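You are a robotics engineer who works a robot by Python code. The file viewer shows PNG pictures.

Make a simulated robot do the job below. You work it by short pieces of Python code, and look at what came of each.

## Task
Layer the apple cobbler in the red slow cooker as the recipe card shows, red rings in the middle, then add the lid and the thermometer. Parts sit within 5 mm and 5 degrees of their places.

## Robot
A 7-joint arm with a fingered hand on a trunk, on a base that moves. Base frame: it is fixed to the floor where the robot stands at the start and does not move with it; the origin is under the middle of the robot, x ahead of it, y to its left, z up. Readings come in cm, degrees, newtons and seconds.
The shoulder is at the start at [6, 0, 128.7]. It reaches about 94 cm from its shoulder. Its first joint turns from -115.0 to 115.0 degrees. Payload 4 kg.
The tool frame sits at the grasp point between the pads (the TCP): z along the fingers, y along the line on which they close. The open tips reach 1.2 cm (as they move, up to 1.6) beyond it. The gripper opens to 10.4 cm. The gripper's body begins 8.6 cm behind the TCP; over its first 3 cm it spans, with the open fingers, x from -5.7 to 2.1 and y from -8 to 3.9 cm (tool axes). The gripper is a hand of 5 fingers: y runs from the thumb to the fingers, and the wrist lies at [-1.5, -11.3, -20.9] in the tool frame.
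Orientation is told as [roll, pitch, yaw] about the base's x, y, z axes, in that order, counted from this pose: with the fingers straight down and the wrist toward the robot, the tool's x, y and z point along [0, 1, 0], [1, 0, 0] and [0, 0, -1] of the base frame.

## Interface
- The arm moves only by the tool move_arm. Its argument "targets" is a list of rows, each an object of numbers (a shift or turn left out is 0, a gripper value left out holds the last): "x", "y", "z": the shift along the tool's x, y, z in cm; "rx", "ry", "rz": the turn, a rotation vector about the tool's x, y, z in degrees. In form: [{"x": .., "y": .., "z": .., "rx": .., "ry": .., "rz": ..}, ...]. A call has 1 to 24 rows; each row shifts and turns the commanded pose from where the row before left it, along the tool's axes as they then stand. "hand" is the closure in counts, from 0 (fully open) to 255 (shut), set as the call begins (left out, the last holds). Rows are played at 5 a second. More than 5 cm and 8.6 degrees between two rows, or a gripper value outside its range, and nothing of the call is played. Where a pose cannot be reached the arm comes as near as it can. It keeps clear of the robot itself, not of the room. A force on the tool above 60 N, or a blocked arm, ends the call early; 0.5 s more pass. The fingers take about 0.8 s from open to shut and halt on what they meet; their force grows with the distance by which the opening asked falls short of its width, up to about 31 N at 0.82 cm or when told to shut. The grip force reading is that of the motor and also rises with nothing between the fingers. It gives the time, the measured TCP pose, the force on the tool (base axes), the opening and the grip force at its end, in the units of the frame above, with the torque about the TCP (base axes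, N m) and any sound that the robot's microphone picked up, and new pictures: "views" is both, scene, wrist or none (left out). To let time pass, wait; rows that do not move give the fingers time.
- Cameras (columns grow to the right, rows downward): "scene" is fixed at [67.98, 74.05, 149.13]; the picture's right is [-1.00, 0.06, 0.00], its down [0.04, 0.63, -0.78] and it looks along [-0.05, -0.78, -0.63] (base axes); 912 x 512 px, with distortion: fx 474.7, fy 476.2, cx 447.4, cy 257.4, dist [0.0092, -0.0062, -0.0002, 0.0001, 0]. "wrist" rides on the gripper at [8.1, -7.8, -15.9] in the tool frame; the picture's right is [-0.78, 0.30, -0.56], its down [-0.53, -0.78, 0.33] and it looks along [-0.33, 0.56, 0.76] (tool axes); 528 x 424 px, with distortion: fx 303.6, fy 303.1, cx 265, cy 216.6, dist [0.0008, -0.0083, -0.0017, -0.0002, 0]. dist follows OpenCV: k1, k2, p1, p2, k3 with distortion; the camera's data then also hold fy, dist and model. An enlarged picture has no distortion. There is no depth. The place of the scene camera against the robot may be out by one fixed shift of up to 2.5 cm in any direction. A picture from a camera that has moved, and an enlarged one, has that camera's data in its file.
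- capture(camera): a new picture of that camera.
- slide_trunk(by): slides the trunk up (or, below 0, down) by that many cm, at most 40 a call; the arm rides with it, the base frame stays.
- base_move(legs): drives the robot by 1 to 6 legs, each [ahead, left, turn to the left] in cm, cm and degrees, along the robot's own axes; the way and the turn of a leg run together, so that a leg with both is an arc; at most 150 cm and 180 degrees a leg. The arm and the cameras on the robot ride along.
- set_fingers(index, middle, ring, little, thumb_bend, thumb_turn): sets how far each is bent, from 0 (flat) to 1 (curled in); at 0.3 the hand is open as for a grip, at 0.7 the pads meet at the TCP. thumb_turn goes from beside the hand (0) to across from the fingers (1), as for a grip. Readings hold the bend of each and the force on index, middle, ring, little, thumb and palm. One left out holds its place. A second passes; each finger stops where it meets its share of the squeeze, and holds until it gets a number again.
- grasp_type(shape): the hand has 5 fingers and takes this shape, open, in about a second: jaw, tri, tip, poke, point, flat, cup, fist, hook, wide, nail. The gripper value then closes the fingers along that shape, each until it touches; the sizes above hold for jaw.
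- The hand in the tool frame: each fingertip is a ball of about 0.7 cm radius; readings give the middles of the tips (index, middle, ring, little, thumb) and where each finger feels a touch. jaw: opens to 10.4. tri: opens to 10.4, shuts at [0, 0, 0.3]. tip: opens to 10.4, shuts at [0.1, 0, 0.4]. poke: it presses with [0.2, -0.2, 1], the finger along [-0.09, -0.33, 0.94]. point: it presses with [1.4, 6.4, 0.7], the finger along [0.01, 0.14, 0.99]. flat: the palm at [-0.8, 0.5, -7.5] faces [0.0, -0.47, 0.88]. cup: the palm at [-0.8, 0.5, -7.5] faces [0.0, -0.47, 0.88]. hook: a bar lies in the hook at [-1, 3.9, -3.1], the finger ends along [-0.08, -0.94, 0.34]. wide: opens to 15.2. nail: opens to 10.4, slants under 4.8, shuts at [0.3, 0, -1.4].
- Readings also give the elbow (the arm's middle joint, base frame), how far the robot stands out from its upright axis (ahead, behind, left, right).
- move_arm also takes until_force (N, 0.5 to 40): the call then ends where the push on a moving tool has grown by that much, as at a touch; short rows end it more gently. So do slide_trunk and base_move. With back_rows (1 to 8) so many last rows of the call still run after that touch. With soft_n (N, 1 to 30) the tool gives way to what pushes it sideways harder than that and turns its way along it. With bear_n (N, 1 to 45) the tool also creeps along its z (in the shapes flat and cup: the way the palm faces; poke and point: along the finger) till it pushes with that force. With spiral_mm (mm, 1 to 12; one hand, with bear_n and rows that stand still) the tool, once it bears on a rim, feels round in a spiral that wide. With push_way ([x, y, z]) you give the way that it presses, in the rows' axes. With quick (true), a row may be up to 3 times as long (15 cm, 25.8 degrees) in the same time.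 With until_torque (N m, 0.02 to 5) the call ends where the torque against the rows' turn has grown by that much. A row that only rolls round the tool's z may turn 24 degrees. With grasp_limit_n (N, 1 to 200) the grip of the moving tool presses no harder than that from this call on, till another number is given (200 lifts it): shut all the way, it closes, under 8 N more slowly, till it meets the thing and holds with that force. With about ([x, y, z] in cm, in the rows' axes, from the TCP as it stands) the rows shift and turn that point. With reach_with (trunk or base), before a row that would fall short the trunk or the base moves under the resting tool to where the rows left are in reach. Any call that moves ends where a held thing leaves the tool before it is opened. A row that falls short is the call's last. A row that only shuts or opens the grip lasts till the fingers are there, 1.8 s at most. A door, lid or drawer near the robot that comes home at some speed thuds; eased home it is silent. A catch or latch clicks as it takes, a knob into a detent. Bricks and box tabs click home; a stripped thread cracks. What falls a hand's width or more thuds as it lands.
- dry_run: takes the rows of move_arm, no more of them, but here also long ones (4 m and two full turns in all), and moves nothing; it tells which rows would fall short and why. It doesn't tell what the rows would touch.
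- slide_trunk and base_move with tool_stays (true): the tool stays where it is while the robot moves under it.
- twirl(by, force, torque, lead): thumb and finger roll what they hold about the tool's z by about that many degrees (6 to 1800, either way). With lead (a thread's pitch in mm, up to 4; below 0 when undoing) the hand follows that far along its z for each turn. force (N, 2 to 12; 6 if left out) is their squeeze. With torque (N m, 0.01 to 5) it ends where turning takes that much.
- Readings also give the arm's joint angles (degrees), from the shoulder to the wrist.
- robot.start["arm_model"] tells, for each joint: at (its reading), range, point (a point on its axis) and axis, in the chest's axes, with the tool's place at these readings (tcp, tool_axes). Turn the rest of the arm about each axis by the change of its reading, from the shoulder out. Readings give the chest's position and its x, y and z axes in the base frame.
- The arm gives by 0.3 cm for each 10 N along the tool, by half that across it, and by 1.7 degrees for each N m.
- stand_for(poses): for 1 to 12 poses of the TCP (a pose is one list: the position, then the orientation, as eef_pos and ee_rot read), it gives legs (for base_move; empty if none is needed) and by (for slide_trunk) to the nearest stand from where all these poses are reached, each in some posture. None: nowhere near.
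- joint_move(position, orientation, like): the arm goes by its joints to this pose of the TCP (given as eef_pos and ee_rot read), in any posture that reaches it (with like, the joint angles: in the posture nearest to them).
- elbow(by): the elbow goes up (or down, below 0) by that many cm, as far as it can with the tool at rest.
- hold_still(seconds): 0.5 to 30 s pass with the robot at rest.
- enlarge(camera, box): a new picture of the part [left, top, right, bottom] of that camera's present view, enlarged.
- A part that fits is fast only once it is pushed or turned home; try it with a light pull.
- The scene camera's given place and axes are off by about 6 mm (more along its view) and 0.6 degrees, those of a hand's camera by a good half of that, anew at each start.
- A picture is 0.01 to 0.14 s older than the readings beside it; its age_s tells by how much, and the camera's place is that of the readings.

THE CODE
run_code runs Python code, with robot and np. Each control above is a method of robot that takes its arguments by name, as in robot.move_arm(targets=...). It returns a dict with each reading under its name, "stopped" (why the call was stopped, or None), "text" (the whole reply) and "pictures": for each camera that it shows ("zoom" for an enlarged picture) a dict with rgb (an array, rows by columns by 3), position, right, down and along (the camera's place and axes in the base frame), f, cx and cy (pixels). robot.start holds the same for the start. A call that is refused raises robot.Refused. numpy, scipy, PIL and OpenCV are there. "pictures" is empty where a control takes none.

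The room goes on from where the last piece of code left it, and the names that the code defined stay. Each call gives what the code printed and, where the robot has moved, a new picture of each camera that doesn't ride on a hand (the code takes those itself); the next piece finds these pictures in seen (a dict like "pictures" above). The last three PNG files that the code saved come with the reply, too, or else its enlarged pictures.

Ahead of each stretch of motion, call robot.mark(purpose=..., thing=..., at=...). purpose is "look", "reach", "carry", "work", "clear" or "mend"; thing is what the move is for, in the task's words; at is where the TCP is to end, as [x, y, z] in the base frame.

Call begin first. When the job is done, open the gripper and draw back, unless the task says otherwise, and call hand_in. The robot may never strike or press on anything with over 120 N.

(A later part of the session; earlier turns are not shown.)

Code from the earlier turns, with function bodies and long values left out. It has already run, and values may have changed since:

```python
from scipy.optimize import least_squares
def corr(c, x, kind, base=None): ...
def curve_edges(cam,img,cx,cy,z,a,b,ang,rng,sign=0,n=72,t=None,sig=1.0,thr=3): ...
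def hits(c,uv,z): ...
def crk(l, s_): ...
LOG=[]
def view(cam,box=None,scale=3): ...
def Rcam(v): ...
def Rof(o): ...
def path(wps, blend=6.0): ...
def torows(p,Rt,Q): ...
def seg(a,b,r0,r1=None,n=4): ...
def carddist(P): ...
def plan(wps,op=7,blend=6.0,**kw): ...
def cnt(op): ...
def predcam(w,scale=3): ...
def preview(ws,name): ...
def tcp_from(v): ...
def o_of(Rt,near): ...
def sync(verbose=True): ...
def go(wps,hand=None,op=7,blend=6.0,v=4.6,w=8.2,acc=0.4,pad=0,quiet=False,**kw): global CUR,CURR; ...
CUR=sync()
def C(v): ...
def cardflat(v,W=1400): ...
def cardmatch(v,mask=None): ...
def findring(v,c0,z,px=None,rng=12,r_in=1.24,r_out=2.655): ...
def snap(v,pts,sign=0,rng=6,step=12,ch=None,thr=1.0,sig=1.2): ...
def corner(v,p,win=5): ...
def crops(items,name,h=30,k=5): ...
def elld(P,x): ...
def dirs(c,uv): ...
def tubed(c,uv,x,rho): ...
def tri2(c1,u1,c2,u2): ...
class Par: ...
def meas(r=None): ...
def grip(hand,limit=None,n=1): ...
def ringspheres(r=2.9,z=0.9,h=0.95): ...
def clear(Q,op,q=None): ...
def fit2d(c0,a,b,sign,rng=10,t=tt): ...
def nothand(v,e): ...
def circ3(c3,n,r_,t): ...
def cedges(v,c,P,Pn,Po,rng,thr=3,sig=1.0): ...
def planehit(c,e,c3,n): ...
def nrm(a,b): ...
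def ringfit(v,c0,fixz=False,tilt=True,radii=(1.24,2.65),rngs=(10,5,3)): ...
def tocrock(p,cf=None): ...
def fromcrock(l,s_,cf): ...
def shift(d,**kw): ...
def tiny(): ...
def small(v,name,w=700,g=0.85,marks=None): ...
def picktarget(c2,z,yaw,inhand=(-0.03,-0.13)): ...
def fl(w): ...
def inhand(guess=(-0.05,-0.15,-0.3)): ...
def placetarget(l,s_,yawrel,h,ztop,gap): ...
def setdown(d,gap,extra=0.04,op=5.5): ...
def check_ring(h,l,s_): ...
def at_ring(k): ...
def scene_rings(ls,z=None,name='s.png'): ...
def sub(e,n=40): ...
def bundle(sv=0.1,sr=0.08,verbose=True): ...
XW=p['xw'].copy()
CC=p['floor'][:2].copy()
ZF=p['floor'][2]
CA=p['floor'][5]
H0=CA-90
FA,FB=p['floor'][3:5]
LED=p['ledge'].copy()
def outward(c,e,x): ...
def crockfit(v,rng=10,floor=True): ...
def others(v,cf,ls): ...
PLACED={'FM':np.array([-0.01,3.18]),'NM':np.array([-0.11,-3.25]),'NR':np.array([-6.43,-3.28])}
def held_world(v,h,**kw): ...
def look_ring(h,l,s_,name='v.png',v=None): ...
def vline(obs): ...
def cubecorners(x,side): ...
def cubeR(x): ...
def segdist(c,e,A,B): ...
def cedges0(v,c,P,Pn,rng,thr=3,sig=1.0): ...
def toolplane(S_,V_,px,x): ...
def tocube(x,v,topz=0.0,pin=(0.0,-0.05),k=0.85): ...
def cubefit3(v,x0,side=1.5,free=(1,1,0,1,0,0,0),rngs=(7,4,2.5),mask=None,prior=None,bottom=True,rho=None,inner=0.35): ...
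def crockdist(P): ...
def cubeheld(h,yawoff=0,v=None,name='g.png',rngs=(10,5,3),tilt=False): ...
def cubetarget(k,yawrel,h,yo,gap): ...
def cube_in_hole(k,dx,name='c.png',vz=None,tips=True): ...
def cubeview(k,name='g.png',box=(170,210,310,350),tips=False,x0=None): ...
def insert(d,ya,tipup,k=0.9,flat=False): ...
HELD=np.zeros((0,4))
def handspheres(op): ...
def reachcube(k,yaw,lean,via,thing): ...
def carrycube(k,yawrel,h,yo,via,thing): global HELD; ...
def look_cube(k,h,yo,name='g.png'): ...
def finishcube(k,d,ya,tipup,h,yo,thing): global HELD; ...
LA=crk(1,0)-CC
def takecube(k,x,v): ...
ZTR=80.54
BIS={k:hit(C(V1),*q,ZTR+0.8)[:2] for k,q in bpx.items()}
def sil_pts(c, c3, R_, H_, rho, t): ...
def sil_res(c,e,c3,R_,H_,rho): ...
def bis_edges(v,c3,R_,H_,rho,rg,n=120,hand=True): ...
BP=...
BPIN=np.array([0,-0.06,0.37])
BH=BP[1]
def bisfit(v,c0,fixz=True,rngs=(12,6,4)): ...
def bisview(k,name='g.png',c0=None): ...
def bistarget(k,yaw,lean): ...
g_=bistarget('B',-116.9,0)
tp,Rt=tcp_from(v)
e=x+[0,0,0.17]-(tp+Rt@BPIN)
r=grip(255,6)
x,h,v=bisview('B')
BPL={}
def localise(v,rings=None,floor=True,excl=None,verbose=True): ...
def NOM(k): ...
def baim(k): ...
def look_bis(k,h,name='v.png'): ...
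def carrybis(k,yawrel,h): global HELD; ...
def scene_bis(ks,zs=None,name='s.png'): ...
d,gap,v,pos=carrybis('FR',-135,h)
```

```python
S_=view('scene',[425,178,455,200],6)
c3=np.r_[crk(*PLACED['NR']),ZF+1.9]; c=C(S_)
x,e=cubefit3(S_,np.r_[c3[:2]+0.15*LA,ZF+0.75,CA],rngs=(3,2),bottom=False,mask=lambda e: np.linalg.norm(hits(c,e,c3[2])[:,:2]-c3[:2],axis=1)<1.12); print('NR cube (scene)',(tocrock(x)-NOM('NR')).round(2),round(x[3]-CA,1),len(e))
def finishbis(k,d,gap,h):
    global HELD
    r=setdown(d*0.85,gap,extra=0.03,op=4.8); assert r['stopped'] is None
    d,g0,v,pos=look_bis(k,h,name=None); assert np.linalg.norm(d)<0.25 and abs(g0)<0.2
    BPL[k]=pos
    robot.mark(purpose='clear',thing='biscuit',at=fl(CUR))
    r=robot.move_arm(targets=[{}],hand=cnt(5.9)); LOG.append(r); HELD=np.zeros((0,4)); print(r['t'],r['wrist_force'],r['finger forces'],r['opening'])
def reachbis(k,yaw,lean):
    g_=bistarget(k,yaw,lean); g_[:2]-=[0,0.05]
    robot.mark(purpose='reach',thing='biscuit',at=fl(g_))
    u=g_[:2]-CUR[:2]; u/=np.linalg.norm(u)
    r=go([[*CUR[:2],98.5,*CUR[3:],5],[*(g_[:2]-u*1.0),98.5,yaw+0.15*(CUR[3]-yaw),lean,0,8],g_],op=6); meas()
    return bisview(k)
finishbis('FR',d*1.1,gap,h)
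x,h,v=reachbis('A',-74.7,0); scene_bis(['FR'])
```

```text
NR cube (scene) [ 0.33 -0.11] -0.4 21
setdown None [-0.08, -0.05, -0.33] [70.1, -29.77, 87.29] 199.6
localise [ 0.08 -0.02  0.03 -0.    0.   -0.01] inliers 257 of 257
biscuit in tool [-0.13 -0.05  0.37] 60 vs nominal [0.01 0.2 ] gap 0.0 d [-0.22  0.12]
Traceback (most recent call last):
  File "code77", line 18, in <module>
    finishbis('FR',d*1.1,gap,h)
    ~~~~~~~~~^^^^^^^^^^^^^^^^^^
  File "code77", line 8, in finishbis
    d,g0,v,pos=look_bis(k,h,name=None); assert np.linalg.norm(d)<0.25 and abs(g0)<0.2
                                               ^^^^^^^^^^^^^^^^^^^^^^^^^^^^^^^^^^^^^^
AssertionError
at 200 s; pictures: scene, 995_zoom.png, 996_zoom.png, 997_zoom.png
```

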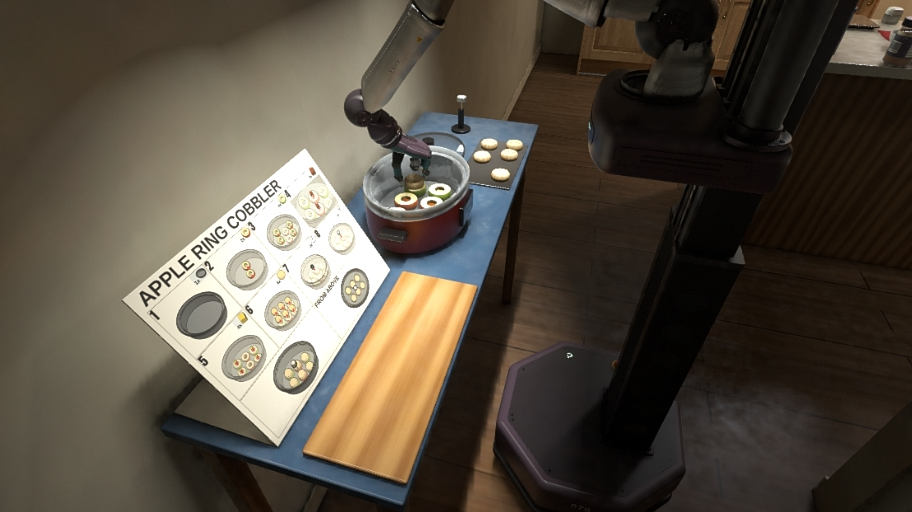

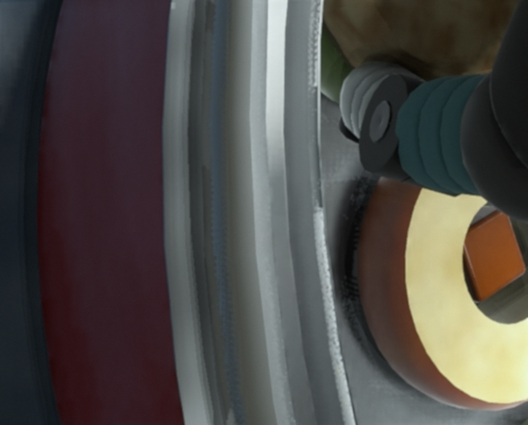

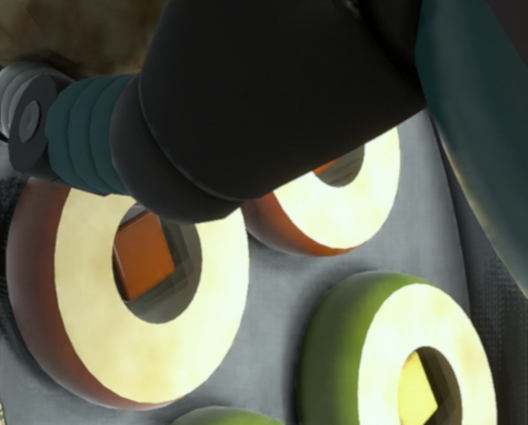

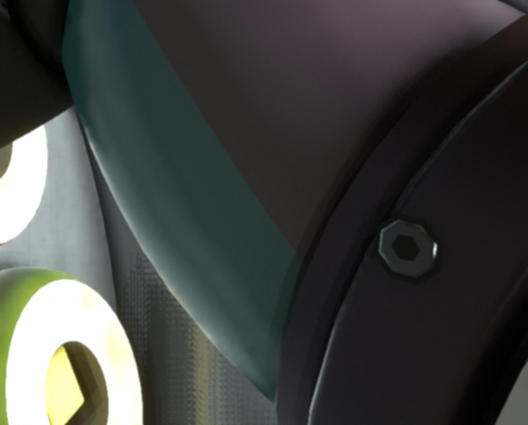

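```python
scene_bis(['FR']); m=meas()
```

```text
FR scene: vs nominal [0.08 0.14] 120
cam-cmd [ 0.16  0.15 -0.11  0.26 -0.19 -0.  ] eef-cmd [ 0.19  0.05 -0.04  0.23 -0.2   0.  ]
at 200 s; pictures: s.png
```

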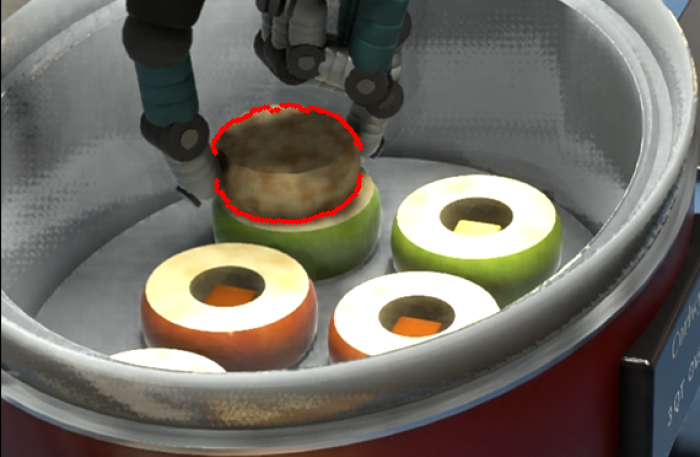

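```python
def releasebis(k,pos):
    global HELD
    BPL[k]=np.array(pos)
    robot.mark(purpose='clear',thing='biscuit',at=fl(CUR))
    r=robot.move_arm(targets=[{}],hand=cnt(5.9)); LOG.append(r); HELD=np.zeros((0,4)); print(r['t'],r['wrist_force'],r['finger forces'],r['opening'])
def finishbis(k,d,gap,h):
    r=setdown(d*0.6,gap,extra=0.03,op=4.8); assert r['stopped'] is None
    d,g0,v,pos=look_bis(k,h,name=None); assert np.linalg.norm(pos-NOM(k))<0.27 and np.linalg.norm(pos-PLACED[k])<0.3 and abs(g0)<0.2
    releasebis(k,pos)
releasebis('FR',NOM('FR')+[0.05,0.17])
x,h,v=reachbis('A',-74.7,0); scene_bis(['FR'])
```

```text
201.1 [-1.3, -0.6, -0.1] [0.0, 0.0, 0.0, 0.1, 0.0, 0.0] 6.08
rows 16 {'crock': 1.8, 'card': 12.6, 'wall': 2.2, 'therm': 26.2}
t: 204.9; stopped: None; eef_pos: [46.48, -40.7, 81.99]; ee_rot: [-0.2, 0.3, -74.7]; wrist_force: [-0.3, -0.1, 1.0]; opening: 6.08; finger_force: 0.0; finger forces: [0.0, 0.0, 0.0, 0.0, 0.1, 0.0]; fingertips: [[0.03, 3.63, 0.47], [-0.89, -0.25, -4.74], [-2.52, -0.66, -5.6], [-3.59, -0.79, -6.14], [-0.01, -3.61, 0.31]]; joint angles: [43.1, 74.7, 1.7, 111.5, 12.6, -43.1, -0.6]; elbow: [42.96, -33.9, 137.87]
cam-cmd [ 0.09  0.05 -0.05  0.08 -0.34  0.38] eef-cmd [ 0.01 -0.06 -0.05  0.   -0.2   0.3 ]
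A [ 46.54 -40.57  81.5 ] in tool [ 0.   -0.03  0.49] 72
FR scene: vs nominal [0.35 0.03] 118
at 205 s; pictures: scene, g.png, s.png
```

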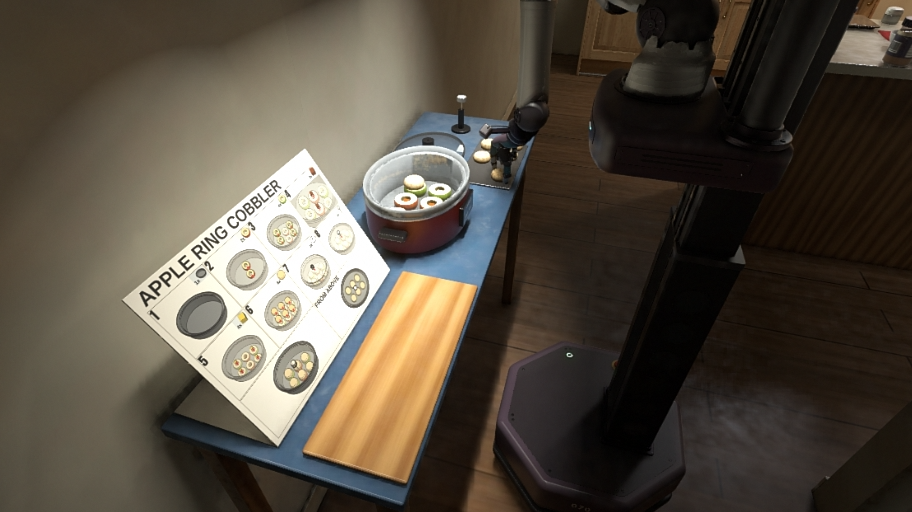

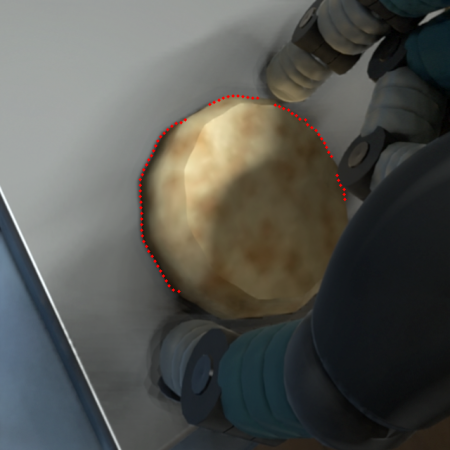

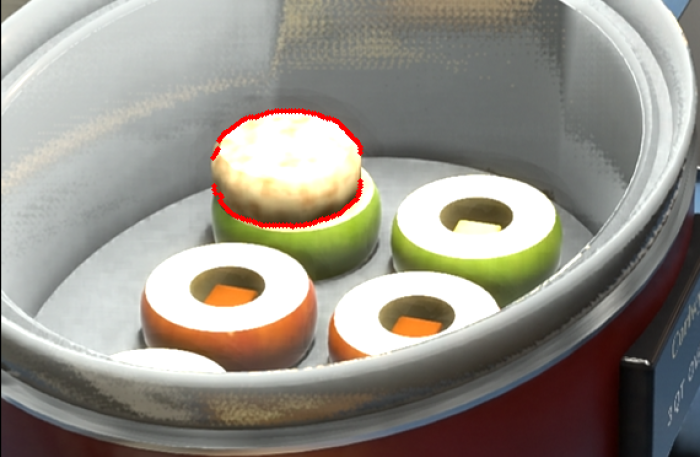

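```python
SFR=view('scene',[375,160,470,222],6)
r=grip(255,6); print(r['touch'])
x,h,v=bisview('A',name=None)
d,gap,v,pos=carrybis('FL',-45,h)
def bis3d(vs,c0,freeshape=False,rngs=(8,5,3)):
    x=np.r_[c0,BP]
    for rg in rngs:
        E=[(C(v),bis_edges(v,x[:3],*x[3:],rg)) for v in vs]
        f=lambda y: np.r_[np.concatenate([sil_res(c,e,y[:3],*y[3:])[0] for c,e in E if len(e)]),(y[3:]-BP)*(0.05 if freeshape else 30)]
        so=least_squares(f,x,loss='cauchy',f_scale=0.05); x=so.x
    return x,[len(e) for c,e in E]
x,n=bis3d([SFR],np.r_[crk(*NOM('FR')+[0.3,0]),ZF+1.9+0.96],True); print(x.round(2),n)
```

```text
t: 206.2; stopped: None; eef_pos: [46.48, -40.69, 81.97]; ee_rot: [-0.2, 0.3, -74.7]; wrist_force: [0.1, 0.3, -0.2]; opening: 4.44; finger_force: 6.3; finger forces: [5.5, 0.0, 0.0, 0.0, 5.6, 0.1]; fingertips: [[-0.02, 2.87, 0.43], [-0.89, -0.32, -5.16], [-2.61, -0.78, -5.92], [-3.47, -0.82, -6.42], [0.05, -3.08, 0.32]]; joint angles: [43.1, 74.7, 1.7, 111.5, 12.7, -43.1, -0.6]; elbow: [42.96, -33.9, 137.87]
[[-0.14, 2.42, 0.42], None, None, None, [-0.11, -2.56, 0.25]]
A [ 46.51 -40.5   81.5 ] in tool [-0.01 -0.1   0.49] 73
rows 15 {'crock': 1.9, 'card': 6.3, 'wall': 13.1, 'therm': 26.5}
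t: 210.4; stopped: None; eef_pos: [74.48, -17.48, 88.42]; ee_rot: [-0.2, 0.2, -64.8]; wrist_force: [0.3, 0.3, -0.3]; opening: 4.37; finger_force: 6.2; finger forces: [5.5, 0.0, 0.0, 0.1, 5.5, 0.0]; fingertips: [[-0.05, 2.82, 0.33], [-0.89, -0.14, -5.89], [-2.45, -0.4, -6.67], [-3.76, -0.57, -6.96], [0.04, -3.25, 0.32]]; joint angles: [-12.8, 65.2, 1.9, 100.2, 79.0, -33.2, -25.1]; elbow: [59.4, -7.88, 143.5]
cam-cmd [ 0.1   0.12 -0.17  0.27 -0.28  0.12] eef-cmd [ 0.21 -0.03 -0.25  0.23 -0.2   0.2 ]
localise [-0.02  0.06 -0.03 -0.03  0.02  0.  ] inliers 216 of 216
biscuit in tool [-0.02 -0.09  0.49] 66 vs nominal [0.22 0.02] gap 1.12 d [-0.05 -0.16]
[ 67.51  70.1  145.58   0.07   0.09   0.04] [116]
at 210 s; pictures: scene, v.png
```

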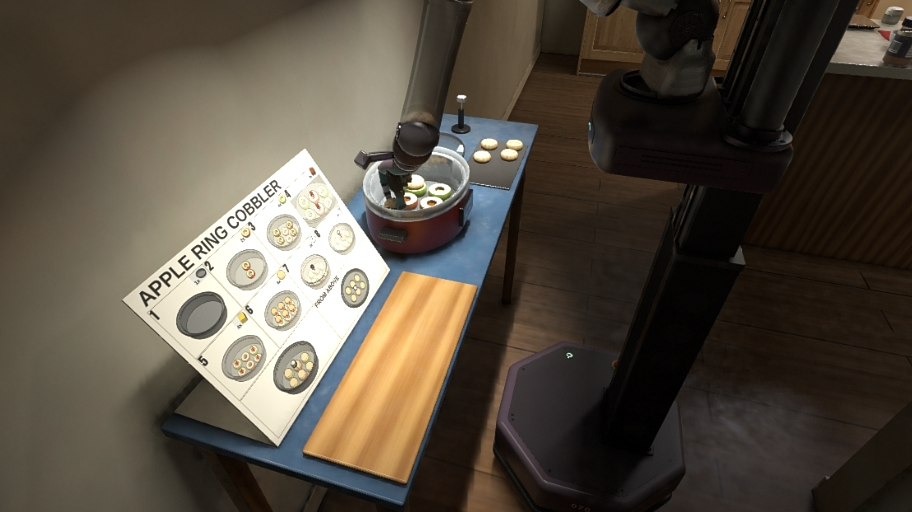

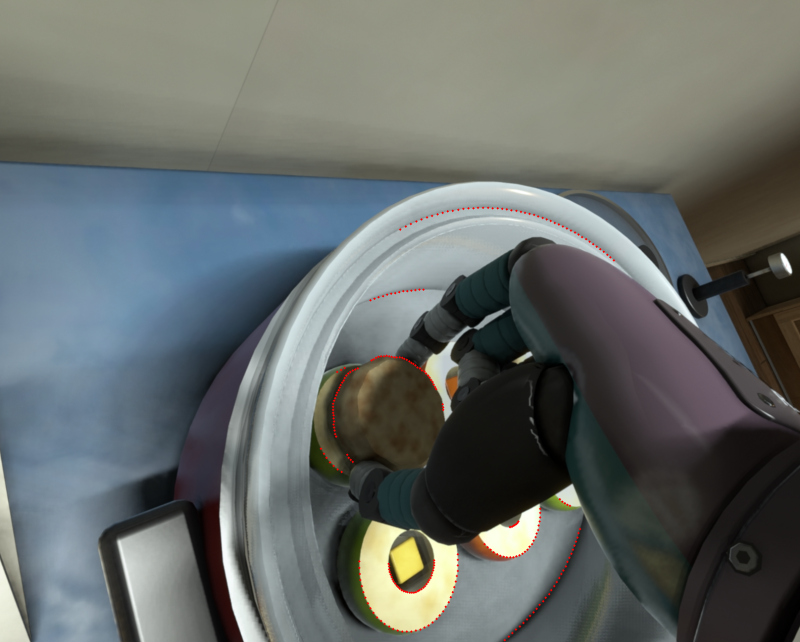

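```python
z0=CUR[2]
r=go([CUR+np.r_[d*0.6,-0.5,0,0,0],CUR+np.r_[d*0.6,-gap-0.27,0,0,0]],v=0.4,op=4.8,blend=0.3,until_force=2.5,pad=2)
print(r.get('mean force')); meas()
d,g0,v,pos=look_bis('FL',h)
```

```text
rows 9 {'crock': 1.9, 'card': 5.6, 'wall': 13.1, 'therm': 50.5}
t: 212.4; stopped: None; eef_pos: [74.2, -17.57, 87.24]; ee_rot: [-0.2, 0.2, -64.8]; wrist_force: [-0.3, 0.6, 0.3]; opening: 4.37; finger_force: 5.9; finger forces: [5.6, 0.0, 0.0, 0.0, 5.6, 0.0]; fingertips: [[-0.05, 2.82, 0.33], [-0.89, -0.14, -5.89], [-2.45, -0.4, -6.67], [-3.76, -0.57, -6.96], [0.04, -3.25, 0.32]]; joint angles: [-12.7, 67.2, 1.6, 99.2, 77.2, -33.1, -23.2]; elbow: [59.68, -7.96, 142.28]
[0.31, 0.2, -0.45]
cam-cmd [ 0.06  0.09 -0.06  0.28 -0.25  0.05] eef-cmd [-0.05 -0.02 -0.04  0.23 -0.2   0.2 ]
localise [ 0.07  0.04  0.   -0.05  0.04 -0.01] inliers 238 of 238
biscuit in tool [ 0.01 -0.07  0.49] 68 vs nominal [0.   0.02] gap -0.13 d [0.03 0.04]
at 212 s; pictures: scene, v.png
```

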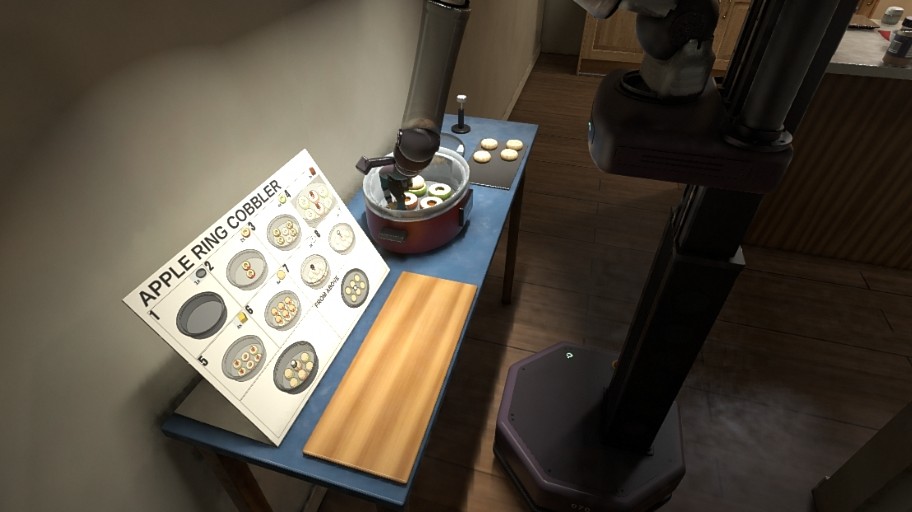

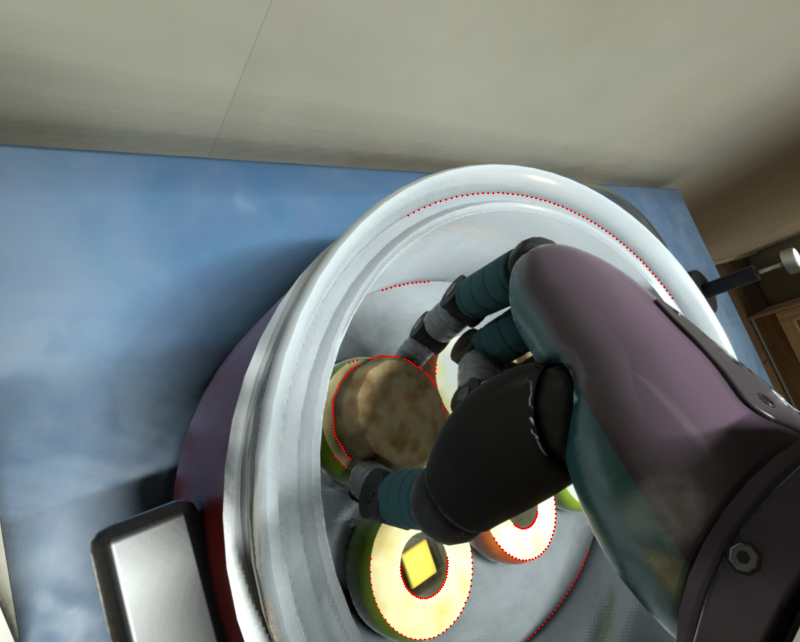

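```python
releasebis('FL',pos)
def finishbis(k,d,gap,h):
    r=setdown(d*0.6,gap+0.2,extra=0.08,op=4.8); assert r['stopped'] is None
    d,g0,v,pos=look_bis(k,h,name=None); assert np.linalg.norm(pos-NOM(k))<0.27 and np.linalg.norm(pos-PLACED[k])<0.3 and abs(g0+0.17)<0.2
    releasebis(k,pos)
def scene_bis(ks,zs=None,name='s.png'):
    S_=view('scene',[375,160,470,222],6); mk=[]
    for i,k in enumerate(ks):
        x,e=bisfit(S_,np.r_[crk(*baim(k)),ZF+1.9+BH/2+(-0.17 if zs is None else zs[i])],rngs=(7,4,3)); mk+=list(e); print(k,'scene: vs nominal',(tocrock(x)-NOM(k)).round(2),len(e))
    small(S_,name,700,g=1.0,marks=mk)
x,h,v=reachbis('C',-59.4,0); scene_bis(['FR','FL'])
assert abs(h[0])<0.3 and abs(h[1])<0.45
r=grip(255,6); print(r['touch'])
x,h,v=bisview('C',name=None)
d,gap,v,pos=carrybis('FM',-45,h)
```

```text
213.9 [0.4, -0.9, 0.6] [0.0, 0.0, 0.1, 0.0, 0.0, 0.1] 6.02
rows 17 {'crock': 2.0, 'card': 6.2, 'wall': 13.0, 'therm': 15.2}
t: 218.7; stopped: None; eef_pos: [50.49, -51.5, 82.02]; ee_rot: [-0.1, 0.4, -59.1]; wrist_force: [-0.8, -1.0, -0.4]; opening: 6.05; finger_force: 0.1; finger forces: [0.0, 0.0, 0.1, 0.0, 0.0, 0.0]; fingertips: [[-0.07, 3.65, 0.43], [-0.85, -0.46, -4.73], [-2.57, -0.65, -5.54], [-3.64, -0.77, -6.14], [0.01, -3.72, 0.29]]; joint angles: [58.2, 76.8, 12.1, 91.5, 0.3, -23.0, -20.2]; elbow: [34.72, -37.27, 136.48]
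cam-cmd [ 0.02 -0.13 -0.1   0.36 -0.19  0.38] eef-cmd [ 0.14 -0.21 -0.02  0.3  -0.1   0.4 ]
C [ 50.33 -51.27  81.5 ] in tool [ 0.04 -0.15  0.44] 75
FR scene: vs nominal [0.08 0.13] 119
FL scene: vs nominal [-0.15 -0.1 ] 92
t: 220.4; stopped: None; eef_pos: [50.49, -51.47, 82.02]; ee_rot: [-0.1, 0.5, -59.1]; wrist_force: [0.1, -0.2, 0.0]; opening: 4.46; finger_force: 5.6; finger forces: [5.5, 0.1, 0.0, 0.1, 5.4, 0.1]; fingertips: [[-0.03, 2.79, 0.37], [-0.86, -0.44, -5.41], [-2.47, -0.7, -6.17], [-3.65, -0.83, -6.71], [-0.01, -3.3, 0.36]]; joint angles: [58.1, 76.8, 12.1, 91.5, 0.3, -23.0, -20.2]; elbow: [35.2, -37.25, 136.47]
[[0.07, 2.41, 0.42], None, None, None, [-0.04, -2.54, 0.35]]
C [ 50.33 -51.3   81.5 ] in tool [ 0.02 -0.11  0.44] 72
rows 15 {'crock': 2.5, 'card': 8.9, 'wall': 13.2, 'therm': 15.3}
t: 224.8; stopped: None; eef_pos: [72.29, -23.47, 88.38]; ee_rot: [0.0, 0.2, -64.8]; wrist_force: [0.7, 0.1, 0.2]; opening: 4.41; finger_force: 5.7; finger forces: [5.3, 0.0, 0.1, 0.0, 5.4, 0.0]; fingertips: [[-0.03, 2.79, 0.37], [-0.91, -0.26, -5.8], [-2.52, -0.52, -6.58], [-3.69, -0.53, -6.99], [-0.01, -3.3, 0.36]]; joint angles: [-9.4, 65.2, -5.0, 102.3, 66.5, -26.5, -16.0]; elbow: [58.99, -9.68, 143.54]
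cam-cmd [ 0.2   0.03 -0.14  0.28  0.04  0.08] eef-cmd [ 0.3   0.06 -0.24  0.23  0.    0.2 ]
localise [-0.09  0.09  0.02 -0.04  0.01  0.03] inliers 380 of 382
biscuit in tool [ 0.04 -0.09  0.44] 68 vs nominal [0.16 0.13] gap 1.07 d [-0.19 -0.11]
at 225 s; pictures: scene, g.png, s.png, v.png
```

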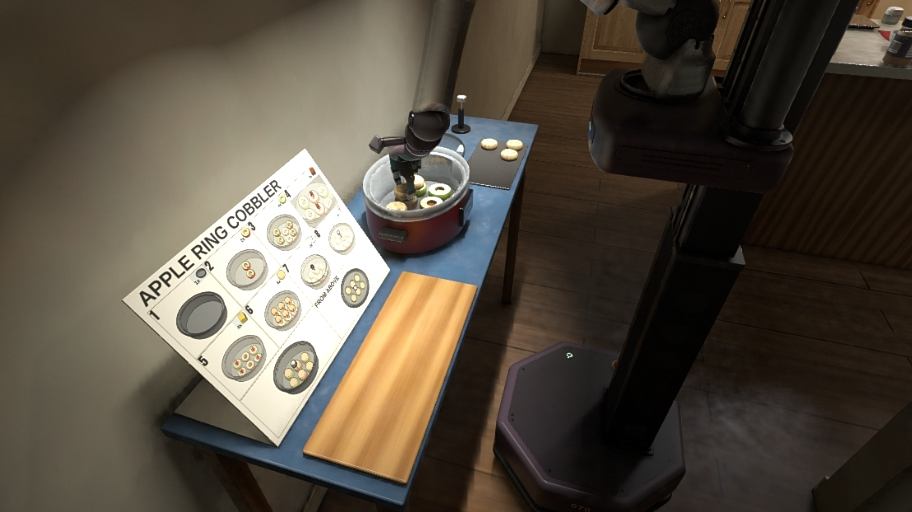

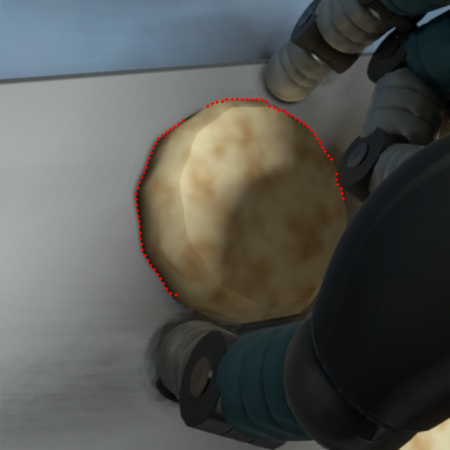

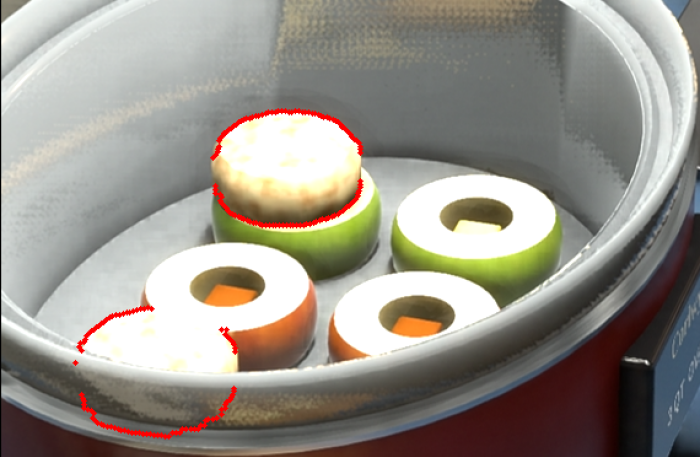

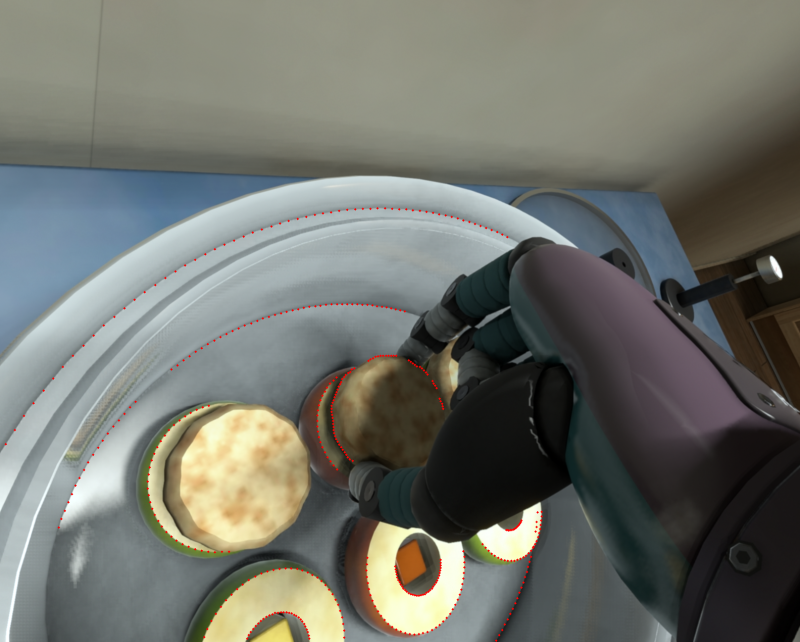

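```python
def wrist_bis(v,ks):
    for k in ks:
        x,e=bisfit(v,np.r_[crk(*baim(k)),ZF+1.9+BH/2-0.17],rngs=(9,5,3)); print(k,'wrist: vs nominal',(tocrock(x)-NOM(k)).round(2),len(e))
wrist_bis(v,['FL']); VT1=v
finishbis('FM',d,gap,h)
w=np.r_[crk(*baim('NR')),ZF+1.9+0.95,-42+H0,-18,0]; w[:3]-=Rof(w[3:])@[0,0,0.38]; print(clear([w],6.1))
x,h,v=reachbis('D',-53.4,-18); scene_bis(['FR','FM'])
et=Rof(CUR[3:]).T@np.r_[(Rof(CUR[3:])@(h-BPIN))[:2],0]; print(et.round(2)); assert abs(et[0])<0.3 and abs(et[1])<0.45
r=grip(255,6); print(r['touch'])
x,h,v=bisview('D',name=None)
d,gap,v,pos=carrybis('NR',-42,h); wrist_bis(v,['FL','FM','FR'])
```

```text
FL wrist: vs nominal [-0.   -0.05] 116
setdown None [0.1, -0.23, 0.92] [72.07, -23.72, 87.21] 226.5
localise [ 0.1   0.    0.06  0.03  0.04 -0.  ] inliers 371 of 372
biscuit in tool [ 0.05 -0.04  0.44] 66 vs nominal [-0.12  0.05] gap -0.18 d [-0.01  0.12]
227.8 [0.0, -0.4, -0.2] [0.0, 0.0, 0.0, 0.0, 0.1, 0.0] 5.99
{'crock': 1.1, 'card': 11.4, 'wall': 17.9, 'therm': 39.6}
rows 17 {'crock': 2.4, 'card': 9.0, 'wall': 13.1, 'therm': 17.6}
t: 232.7; stopped: None; eef_pos: [42.52, -51.99, 81.96]; ee_rot: [-18.1, 0.2, -53.4]; wrist_force: [-0.1, -0.1, 0.7]; opening: 5.99; finger_force: 0.0; finger forces: [0.0, 0.1, 0.0, 0.1, 0.0, 0.1]; fingertips: [[0.04, 3.66, 0.45], [-0.9, -0.31, -4.75], [-2.48, -0.68, -5.51], [-3.67, -0.74, -6.18], [0.07, -3.68, 0.34]]; joint angles: [48.1, 76.3, -3.5, 97.3, 3.5, -33.8, -23.9]; elbow: [40.43, -35.43, 137.3]
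cam-cmd [ 0.39 -0.15  0.01  0.12 -0.14  0.12] eef-cmd [ 0.17 -0.1  -0.06  0.07 -0.1   0.21]
D [ 42.39 -52.01  81.5 ] in tool [-0.08 -0.23  0.58] 78
FR scene: vs nominal [0.05 0.11] 103
FM scene: vs nominal [-0.21 -0.12] 114
[-0.14 -0.17  0.04]
t: 234.2; stopped: None; eef_pos: [42.52, -51.98, 81.96]; ee_rot: [-18.1, 0.2, -53.4]; wrist_force: [-0.3, -0.2, 0.1]; opening: 4.45; finger_force: 6.0; finger forces: [5.4, 0.0, 0.0, 0.1, 5.4, 0.0]; fingertips: [[0.02, 2.69, 0.39], [-0.91, -0.3, -5.26], [-2.51, -0.64, -6.01], [-3.57, -0.76, -6.64], [0.01, -3.19, 0.25]]; joint angles: [48.1, 76.3, -3.5, 97.3, 3.5, -33.8, -23.9]; elbow: [40.43, -35.43, 137.3]
[[0.02, 2.29, 0.4], None, None, None, [-0.07, -2.59, 0.29]]
D [ 42.44 -52.11  81.5 ] in tool [-0.11 -0.12  0.6 ] 72
rows 15 {'crock': 2.2, 'card': 11.8, 'wall': 17.7, 'therm': 17.9}
t: 238.6; stopped: None; eef_pos: [64.11, -27.21, 88.5]; ee_rot: [-18.1, 0.3, -61.9]; wrist_force: [0.2, 0.2, 0.2]; opening: 4.42; finger_force: 6.6; finger forces: [5.3, 0.0, 0.0, 0.0, 5.2, 0.0]; fingertips: [[0.02, 2.69, 0.39], [-0.93, -0.13, -5.74], [-2.44, -0.63, -6.52], [-3.72, -0.65, -7.09], [0.01, -3.19, 0.25]]; joint angles: [-20.3, 67.8, -19.8, 106.2, 85.2, -21.0, -36.8]; elbow: [60.01, -3.47, 141.82]
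cam-cmd [-0.03  0.04 -0.12  0.48 -0.17  0.42] eef-cmd [ 0.07 -0.   -0.22  0.22 -0.1   0.32]
localise [-0.03  0.03  0.04  0.02  0.02  0.01] inliers 422 of 422
biscuit in tool [-0.07 -0.08  0.59] 79 vs nominal [ 0.   -0.03] gap 1.13 d [-0.01 -0.01]
FL wrist: vs nominal [ 0.04 -0.04] 36
FM wrist: vs nominal [-0.12 -0.09] 120
FR wrist: vs nominal [0.13 0.12] 117
at 239 s; pictures: scene, g.png, s.png, v.png
```

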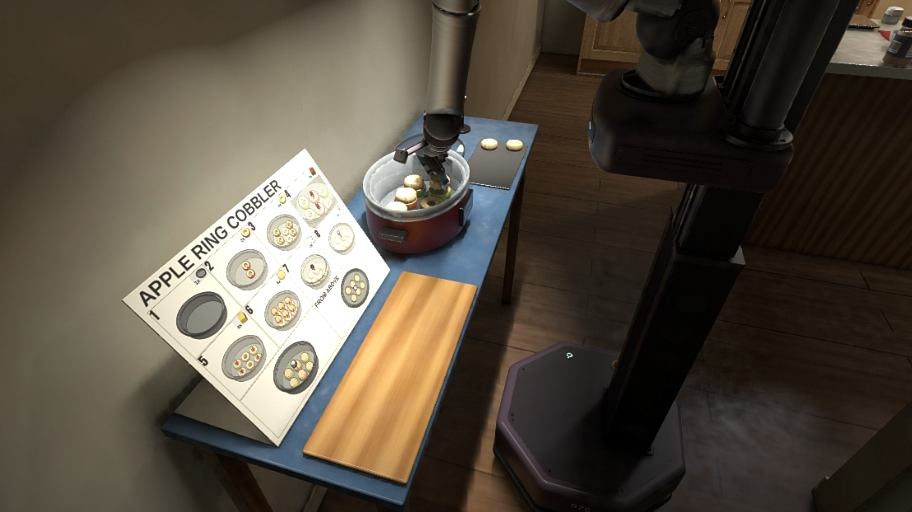

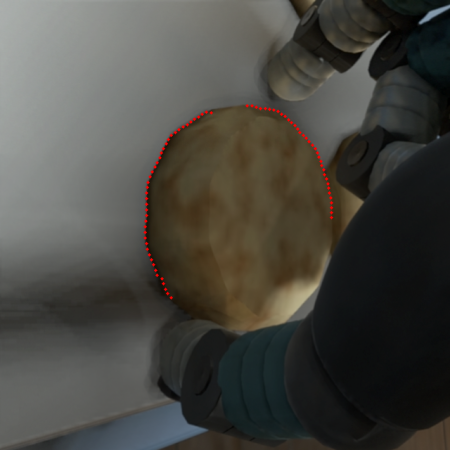

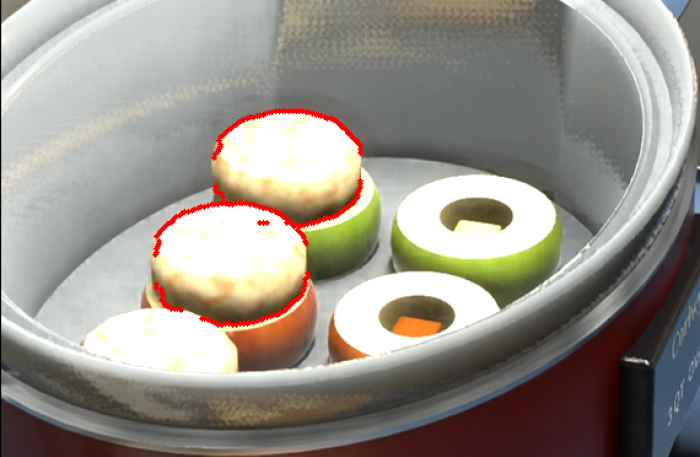

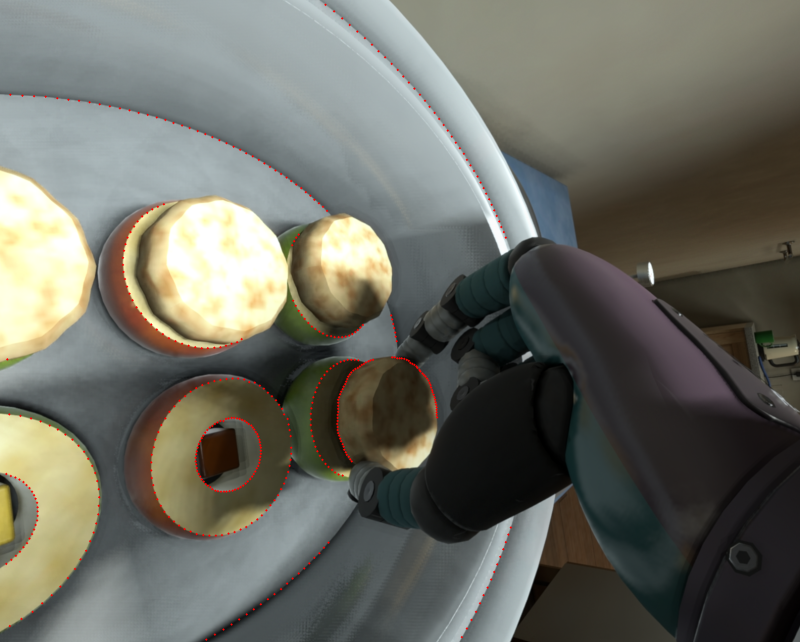

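```python
finishbis('NR',d,gap,h)
x,h,v=reachbis('F',-66.6,0); scene_bis(['NR'])
assert abs(h[0])<0.3 and abs(h[1])<0.45
r=grip(255,6); print(r['touch'])
x,h,v=bisview('F',name=None)
d,gap,v,pos=carrybis('NM',-45,h); wrist_bis(v,['FL','FM'])
```

```text
setdown None [-0.07, -0.47, 0.1] [64.12, -27.29, 87.24] 240.4
localise [-0.04  0.01  0.07  0.04  0.03  0.  ] inliers 387 of 387
biscuit in tool [-0.09 -0.09  0.6 ] 79 vs nominal [-0.03 -0.04] gap -0.22 d [0.02 0.01]
241.9 [-0.4, 0.5, 0.5] [0.0, 0.0, 0.1, 0.1, 0.0, 0.0] 6.06
rows 16 {'crock': 2.3, 'card': 11.8, 'wall': 17.7, 'therm': 14.4}
t: 246.5; stopped: None; eef_pos: [39.99, -58.12, 81.96]; ee_rot: [-0.1, 0.1, -66.2]; wrist_force: [-0.2, 0.0, -0.7]; opening: 6.06; finger_force: 0.0; finger forces: [0.0, 0.1, 0.0, 0.0, 0.1, 0.0]; fingertips: [[-0.01, 3.68, 0.42], [-0.9, -0.42, -4.85], [-2.44, -0.69, -5.68], [-3.62, -0.82, -6.24], [-0.03, -3.78, 0.27]]; joint angles: [72.3, 78.5, 13.2, 84.9, -10.3, -17.0, -16.6]; elbow: [26.23, -38.43, 135.56]
cam-cmd [ 0.22 -0.03 -0.06  0.54 -0.19  0.07] eef-cmd [ 0.29 -0.09 -0.08  0.4  -0.1   0.1 ]
F [ 39.76 -57.98  81.5 ] in tool [-0.11 -0.13  0.48] 69
NR scene: vs nominal [-0.01 -0.12] 120
t: 248.2; stopped: None; eef_pos: [40.04, -58.13, 81.97]; ee_rot: [-0.1, 0.1, -66.2]; wrist_force: [0.1, 0.0, -0.2]; opening: 4.42; finger_force: 5.7; finger forces: [5.2, 0.0, 0.1, 0.0, 5.2, 0.0]; fingertips: [[0.07, 2.97, 0.39], [-0.9, -0.36, -5.36], [-2.45, -0.68, -6.22], [-3.66, -0.75, -6.81], [0.0, -3.14, 0.35]]; joint angles: [72.2, 78.5, 13.2, 84.9, -10.2, -17.0, -16.6]; elbow: [26.23, -38.43, 135.56]
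[[0.03, 2.42, 0.44], None, None, None, [0.08, -2.49, 0.25]]
F [ 39.79 -58.07  81.5 ] in tool [-0.17 -0.06  0.48] 66
rows 17 {'crock': 2.9, 'card': 13.5, 'wall': 19.5, 'therm': 14.6}
t: 253.0; stopped: None; eef_pos: [66.03, -21.21, 88.48]; ee_rot: [0.1, 0.1, -64.7]; wrist_force: [0.3, 1.0, -0.3]; opening: 4.39; finger_force: 6.2; finger forces: [5.0, 0.0, 0.0, 0.0, 4.9, 0.0]; fingertips: [[0.07, 2.97, 0.39], [-0.95, -0.16, -5.76], [-2.58, -0.59, -6.48], [-3.72, -0.59, -7.12], [0.0, -3.14, 0.35]]; joint angles: [1.1, 63.6, 7.4, 114.1, 54.3, -40.4, -9.5]; elbow: [57.01, -14.93, 144.18]
cam-cmd [-0.04  0.1   0.    0.37  0.01  0.06] eef-cmd [-0.07  0.03 -0.18  0.33  0.1   0.1 ]
localise [-0.03  0.1   0.14 -0.01  0.01 -0.02] inliers 480 of 480
biscuit in tool [-0.11 -0.04  0.48] 65 vs nominal [ 0.01 -0.1 ] gap 1.15 d [ 0.06 -0.08]
FL wrist: vs nominal [-0.01 -0.11] 112
FM wrist: vs nominal [-0.15 -0.13] 119
at 253 s; pictures: scene, g.png, s.png, v.png
```

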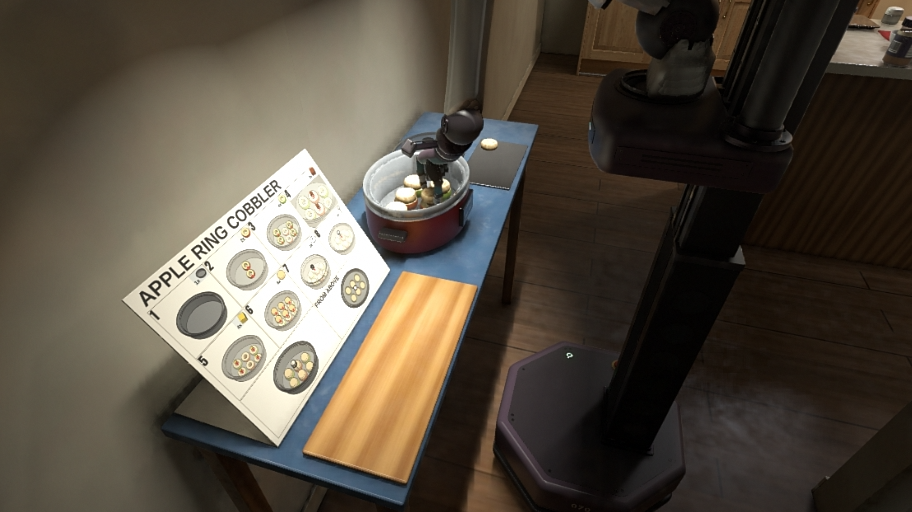

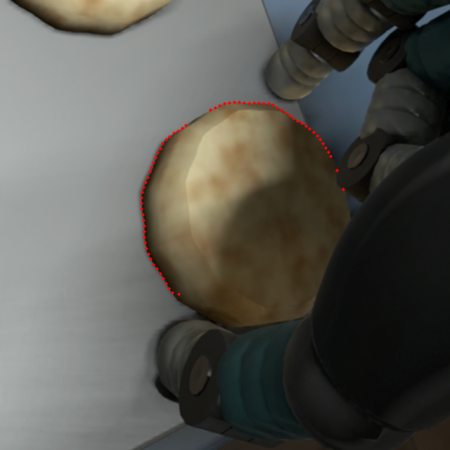

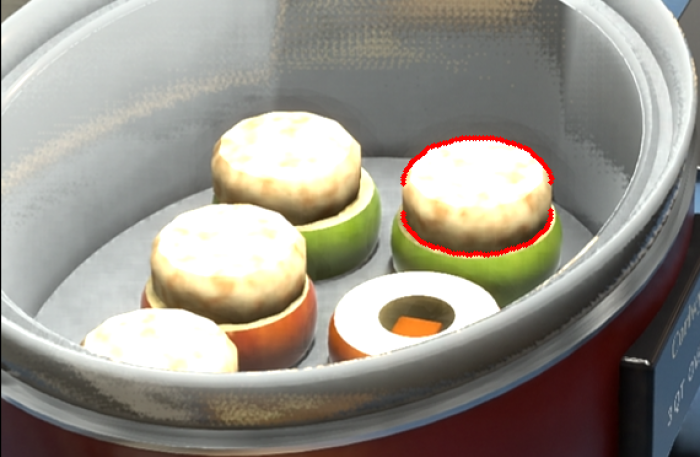

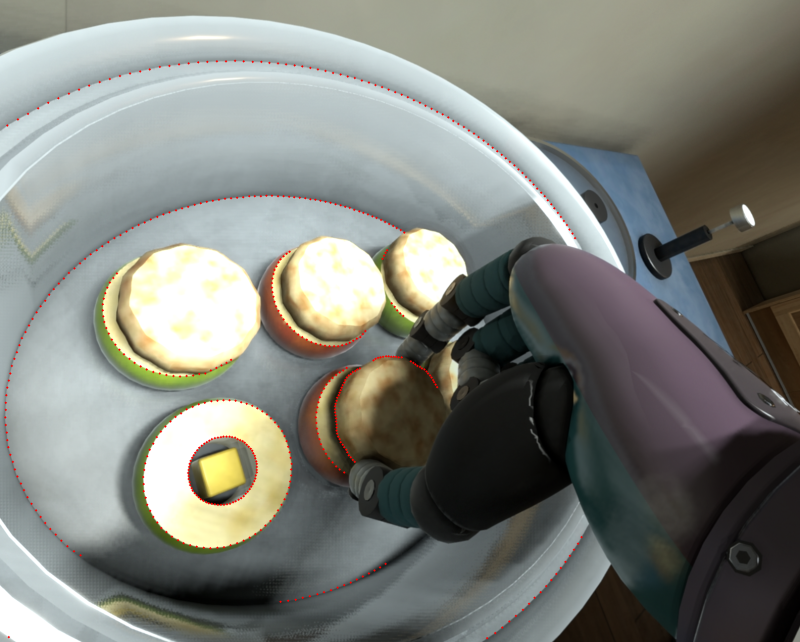

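```python
VT2=v
finishbis('NM',d*1.3,gap,h)
x,h,v=reachbis('E',-37.7,0); scene_bis(['NM'])
VE=view('wrist'); VE['r']=LOG[-1]
assert abs(h[0])<0.3 and abs(h[1])<0.45
r=grip(255,6); print(r['touch'])
x,h,v=bisview('E',name=None)
d,gap,v,pos=carrybis('NL',45,h); wrist_bis(v,['NM','NR'])
small(VE,'g.png',800,g=0.8)
```

```text
setdown None [-0.12, -0.04, -0.05] [66.08, -21.29, 87.19] 254.6
localise [-0.03  0.1   0.01 -0.04  0.07 -0.01] inliers 451 of 452
biscuit in tool [-0.11 -0.02  0.48] 63 vs nominal [-0.02  0.05] gap -0.22 d [-0.08  0.  ]
256.1 [-0.6, -0.8, -1.3] [0.1, 0.1, 0.1, 0.1, 0.0, 0.1] 6.29
rows 17 {'crock': 2.7, 'card': 13.4, 'wall': 19.3, 'therm': 8.7}
t: 260.2; stopped: None; eef_pos: [47.44, -59.4, 81.89]; ee_rot: [0.1, 0.1, -37.6]; wrist_force: [-0.9, 0.3, 0.4]; opening: 6.29; finger_force: 0.0; finger forces: [0.0, 0.0, 0.0, 0.0, 0.0, 0.0]; fingertips: [[0.06, 3.64, 0.51], [-0.9, -0.4, -4.77], [-2.5, -0.68, -5.51], [-3.6, -0.93, -6.23], [-0.04, -3.77, 0.28]]; joint angles: [81.9, 88.8, 36.4, 71.6, -28.7, 4.8, -40.1]; elbow: [20.38, -38.11, 129.36]
cam-cmd [ 0.2  -0.12 -0.14  0.17 -0.04  0.07] eef-cmd [ 0.18 -0.24 -0.15  0.1   0.1   0.1 ]
E [ 47.33 -59.17  81.5 ] in tool [ 0.01 -0.17  0.4 ] 71
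NM scene: vs nominal [-0.06 -0.01] 119
t: 262.8; stopped: None; eef_pos: [47.38, -59.14, 81.99]; ee_rot: [0.0, 0.0, -37.6]; wrist_force: [0.6, -0.4, -0.6]; opening: 4.51; finger_force: 6.6; finger forces: [5.3, 0.0, 0.0, 0.1, 5.3, 0.0]; fingertips: [[0.12, 2.9, 0.38], [-0.95, -0.2, -5.96], [-2.5, -0.54, -6.54], [-3.65, -0.56, -7.0], [0.05, -3.09, 0.34]]; joint angles: [81.8, 88.5, 36.1, 72.1, -28.6, 4.4, -39.9]; elbow: [20.41, -38.37, 129.49]
[[0.03, 2.42, 0.4], None, None, None, [-0.04, -2.5, 0.3]]
E [ 47.4  -59.04  81.5 ] in tool [-0.07 -0.04  0.46] 64
rows 18 {'crock': 1.9, 'card': 10.5, 'wall': 17.5, 'therm': 8.7}
t: 268.0; stopped: None; eef_pos: [68.45, -15.26, 88.55]; ee_rot: [0.2, 0.0, 25.3]; wrist_force: [0.5, 0.3, -0.3]; opening: 4.36; finger_force: 5.7; finger forces: [5.4, 0.1, 0.0, 0.0, 5.5, 0.0]; fingertips: [[0.01, 2.92, 0.37], [-0.95, -0.2, -5.96], [-2.46, -0.41, -6.52], [-3.7, -0.59, -7.08], [0.05, -3.09, 0.34]]; joint angles: [39.5, 71.9, 32.5, 109.5, -32.9, -9.7, -43.2]; elbow: [44.46, -32.67, 139.49]
cam-cmd [ 0.2  -0.09 -0.11  0.29  0.01 -0.19] eef-cmd [ 0.23 -0.19 -0.09  0.33  0.2  -0.  ]
localise [-0.03 -0.    0.04 -0.01 -0.   -0.01] inliers 117 of 117
biscuit in tool [-0.07 -0.03  0.46] 57 vs nominal [0.09 0.26] gap 1.14 d [-0.21  0.07]
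NM wrist: vs nominal [-0.07 -0.12] 66
NR wrist: vs nominal [-0.01 -0.03] 0
at 268 s; pictures: scene, s.png, v.png, g.png
```

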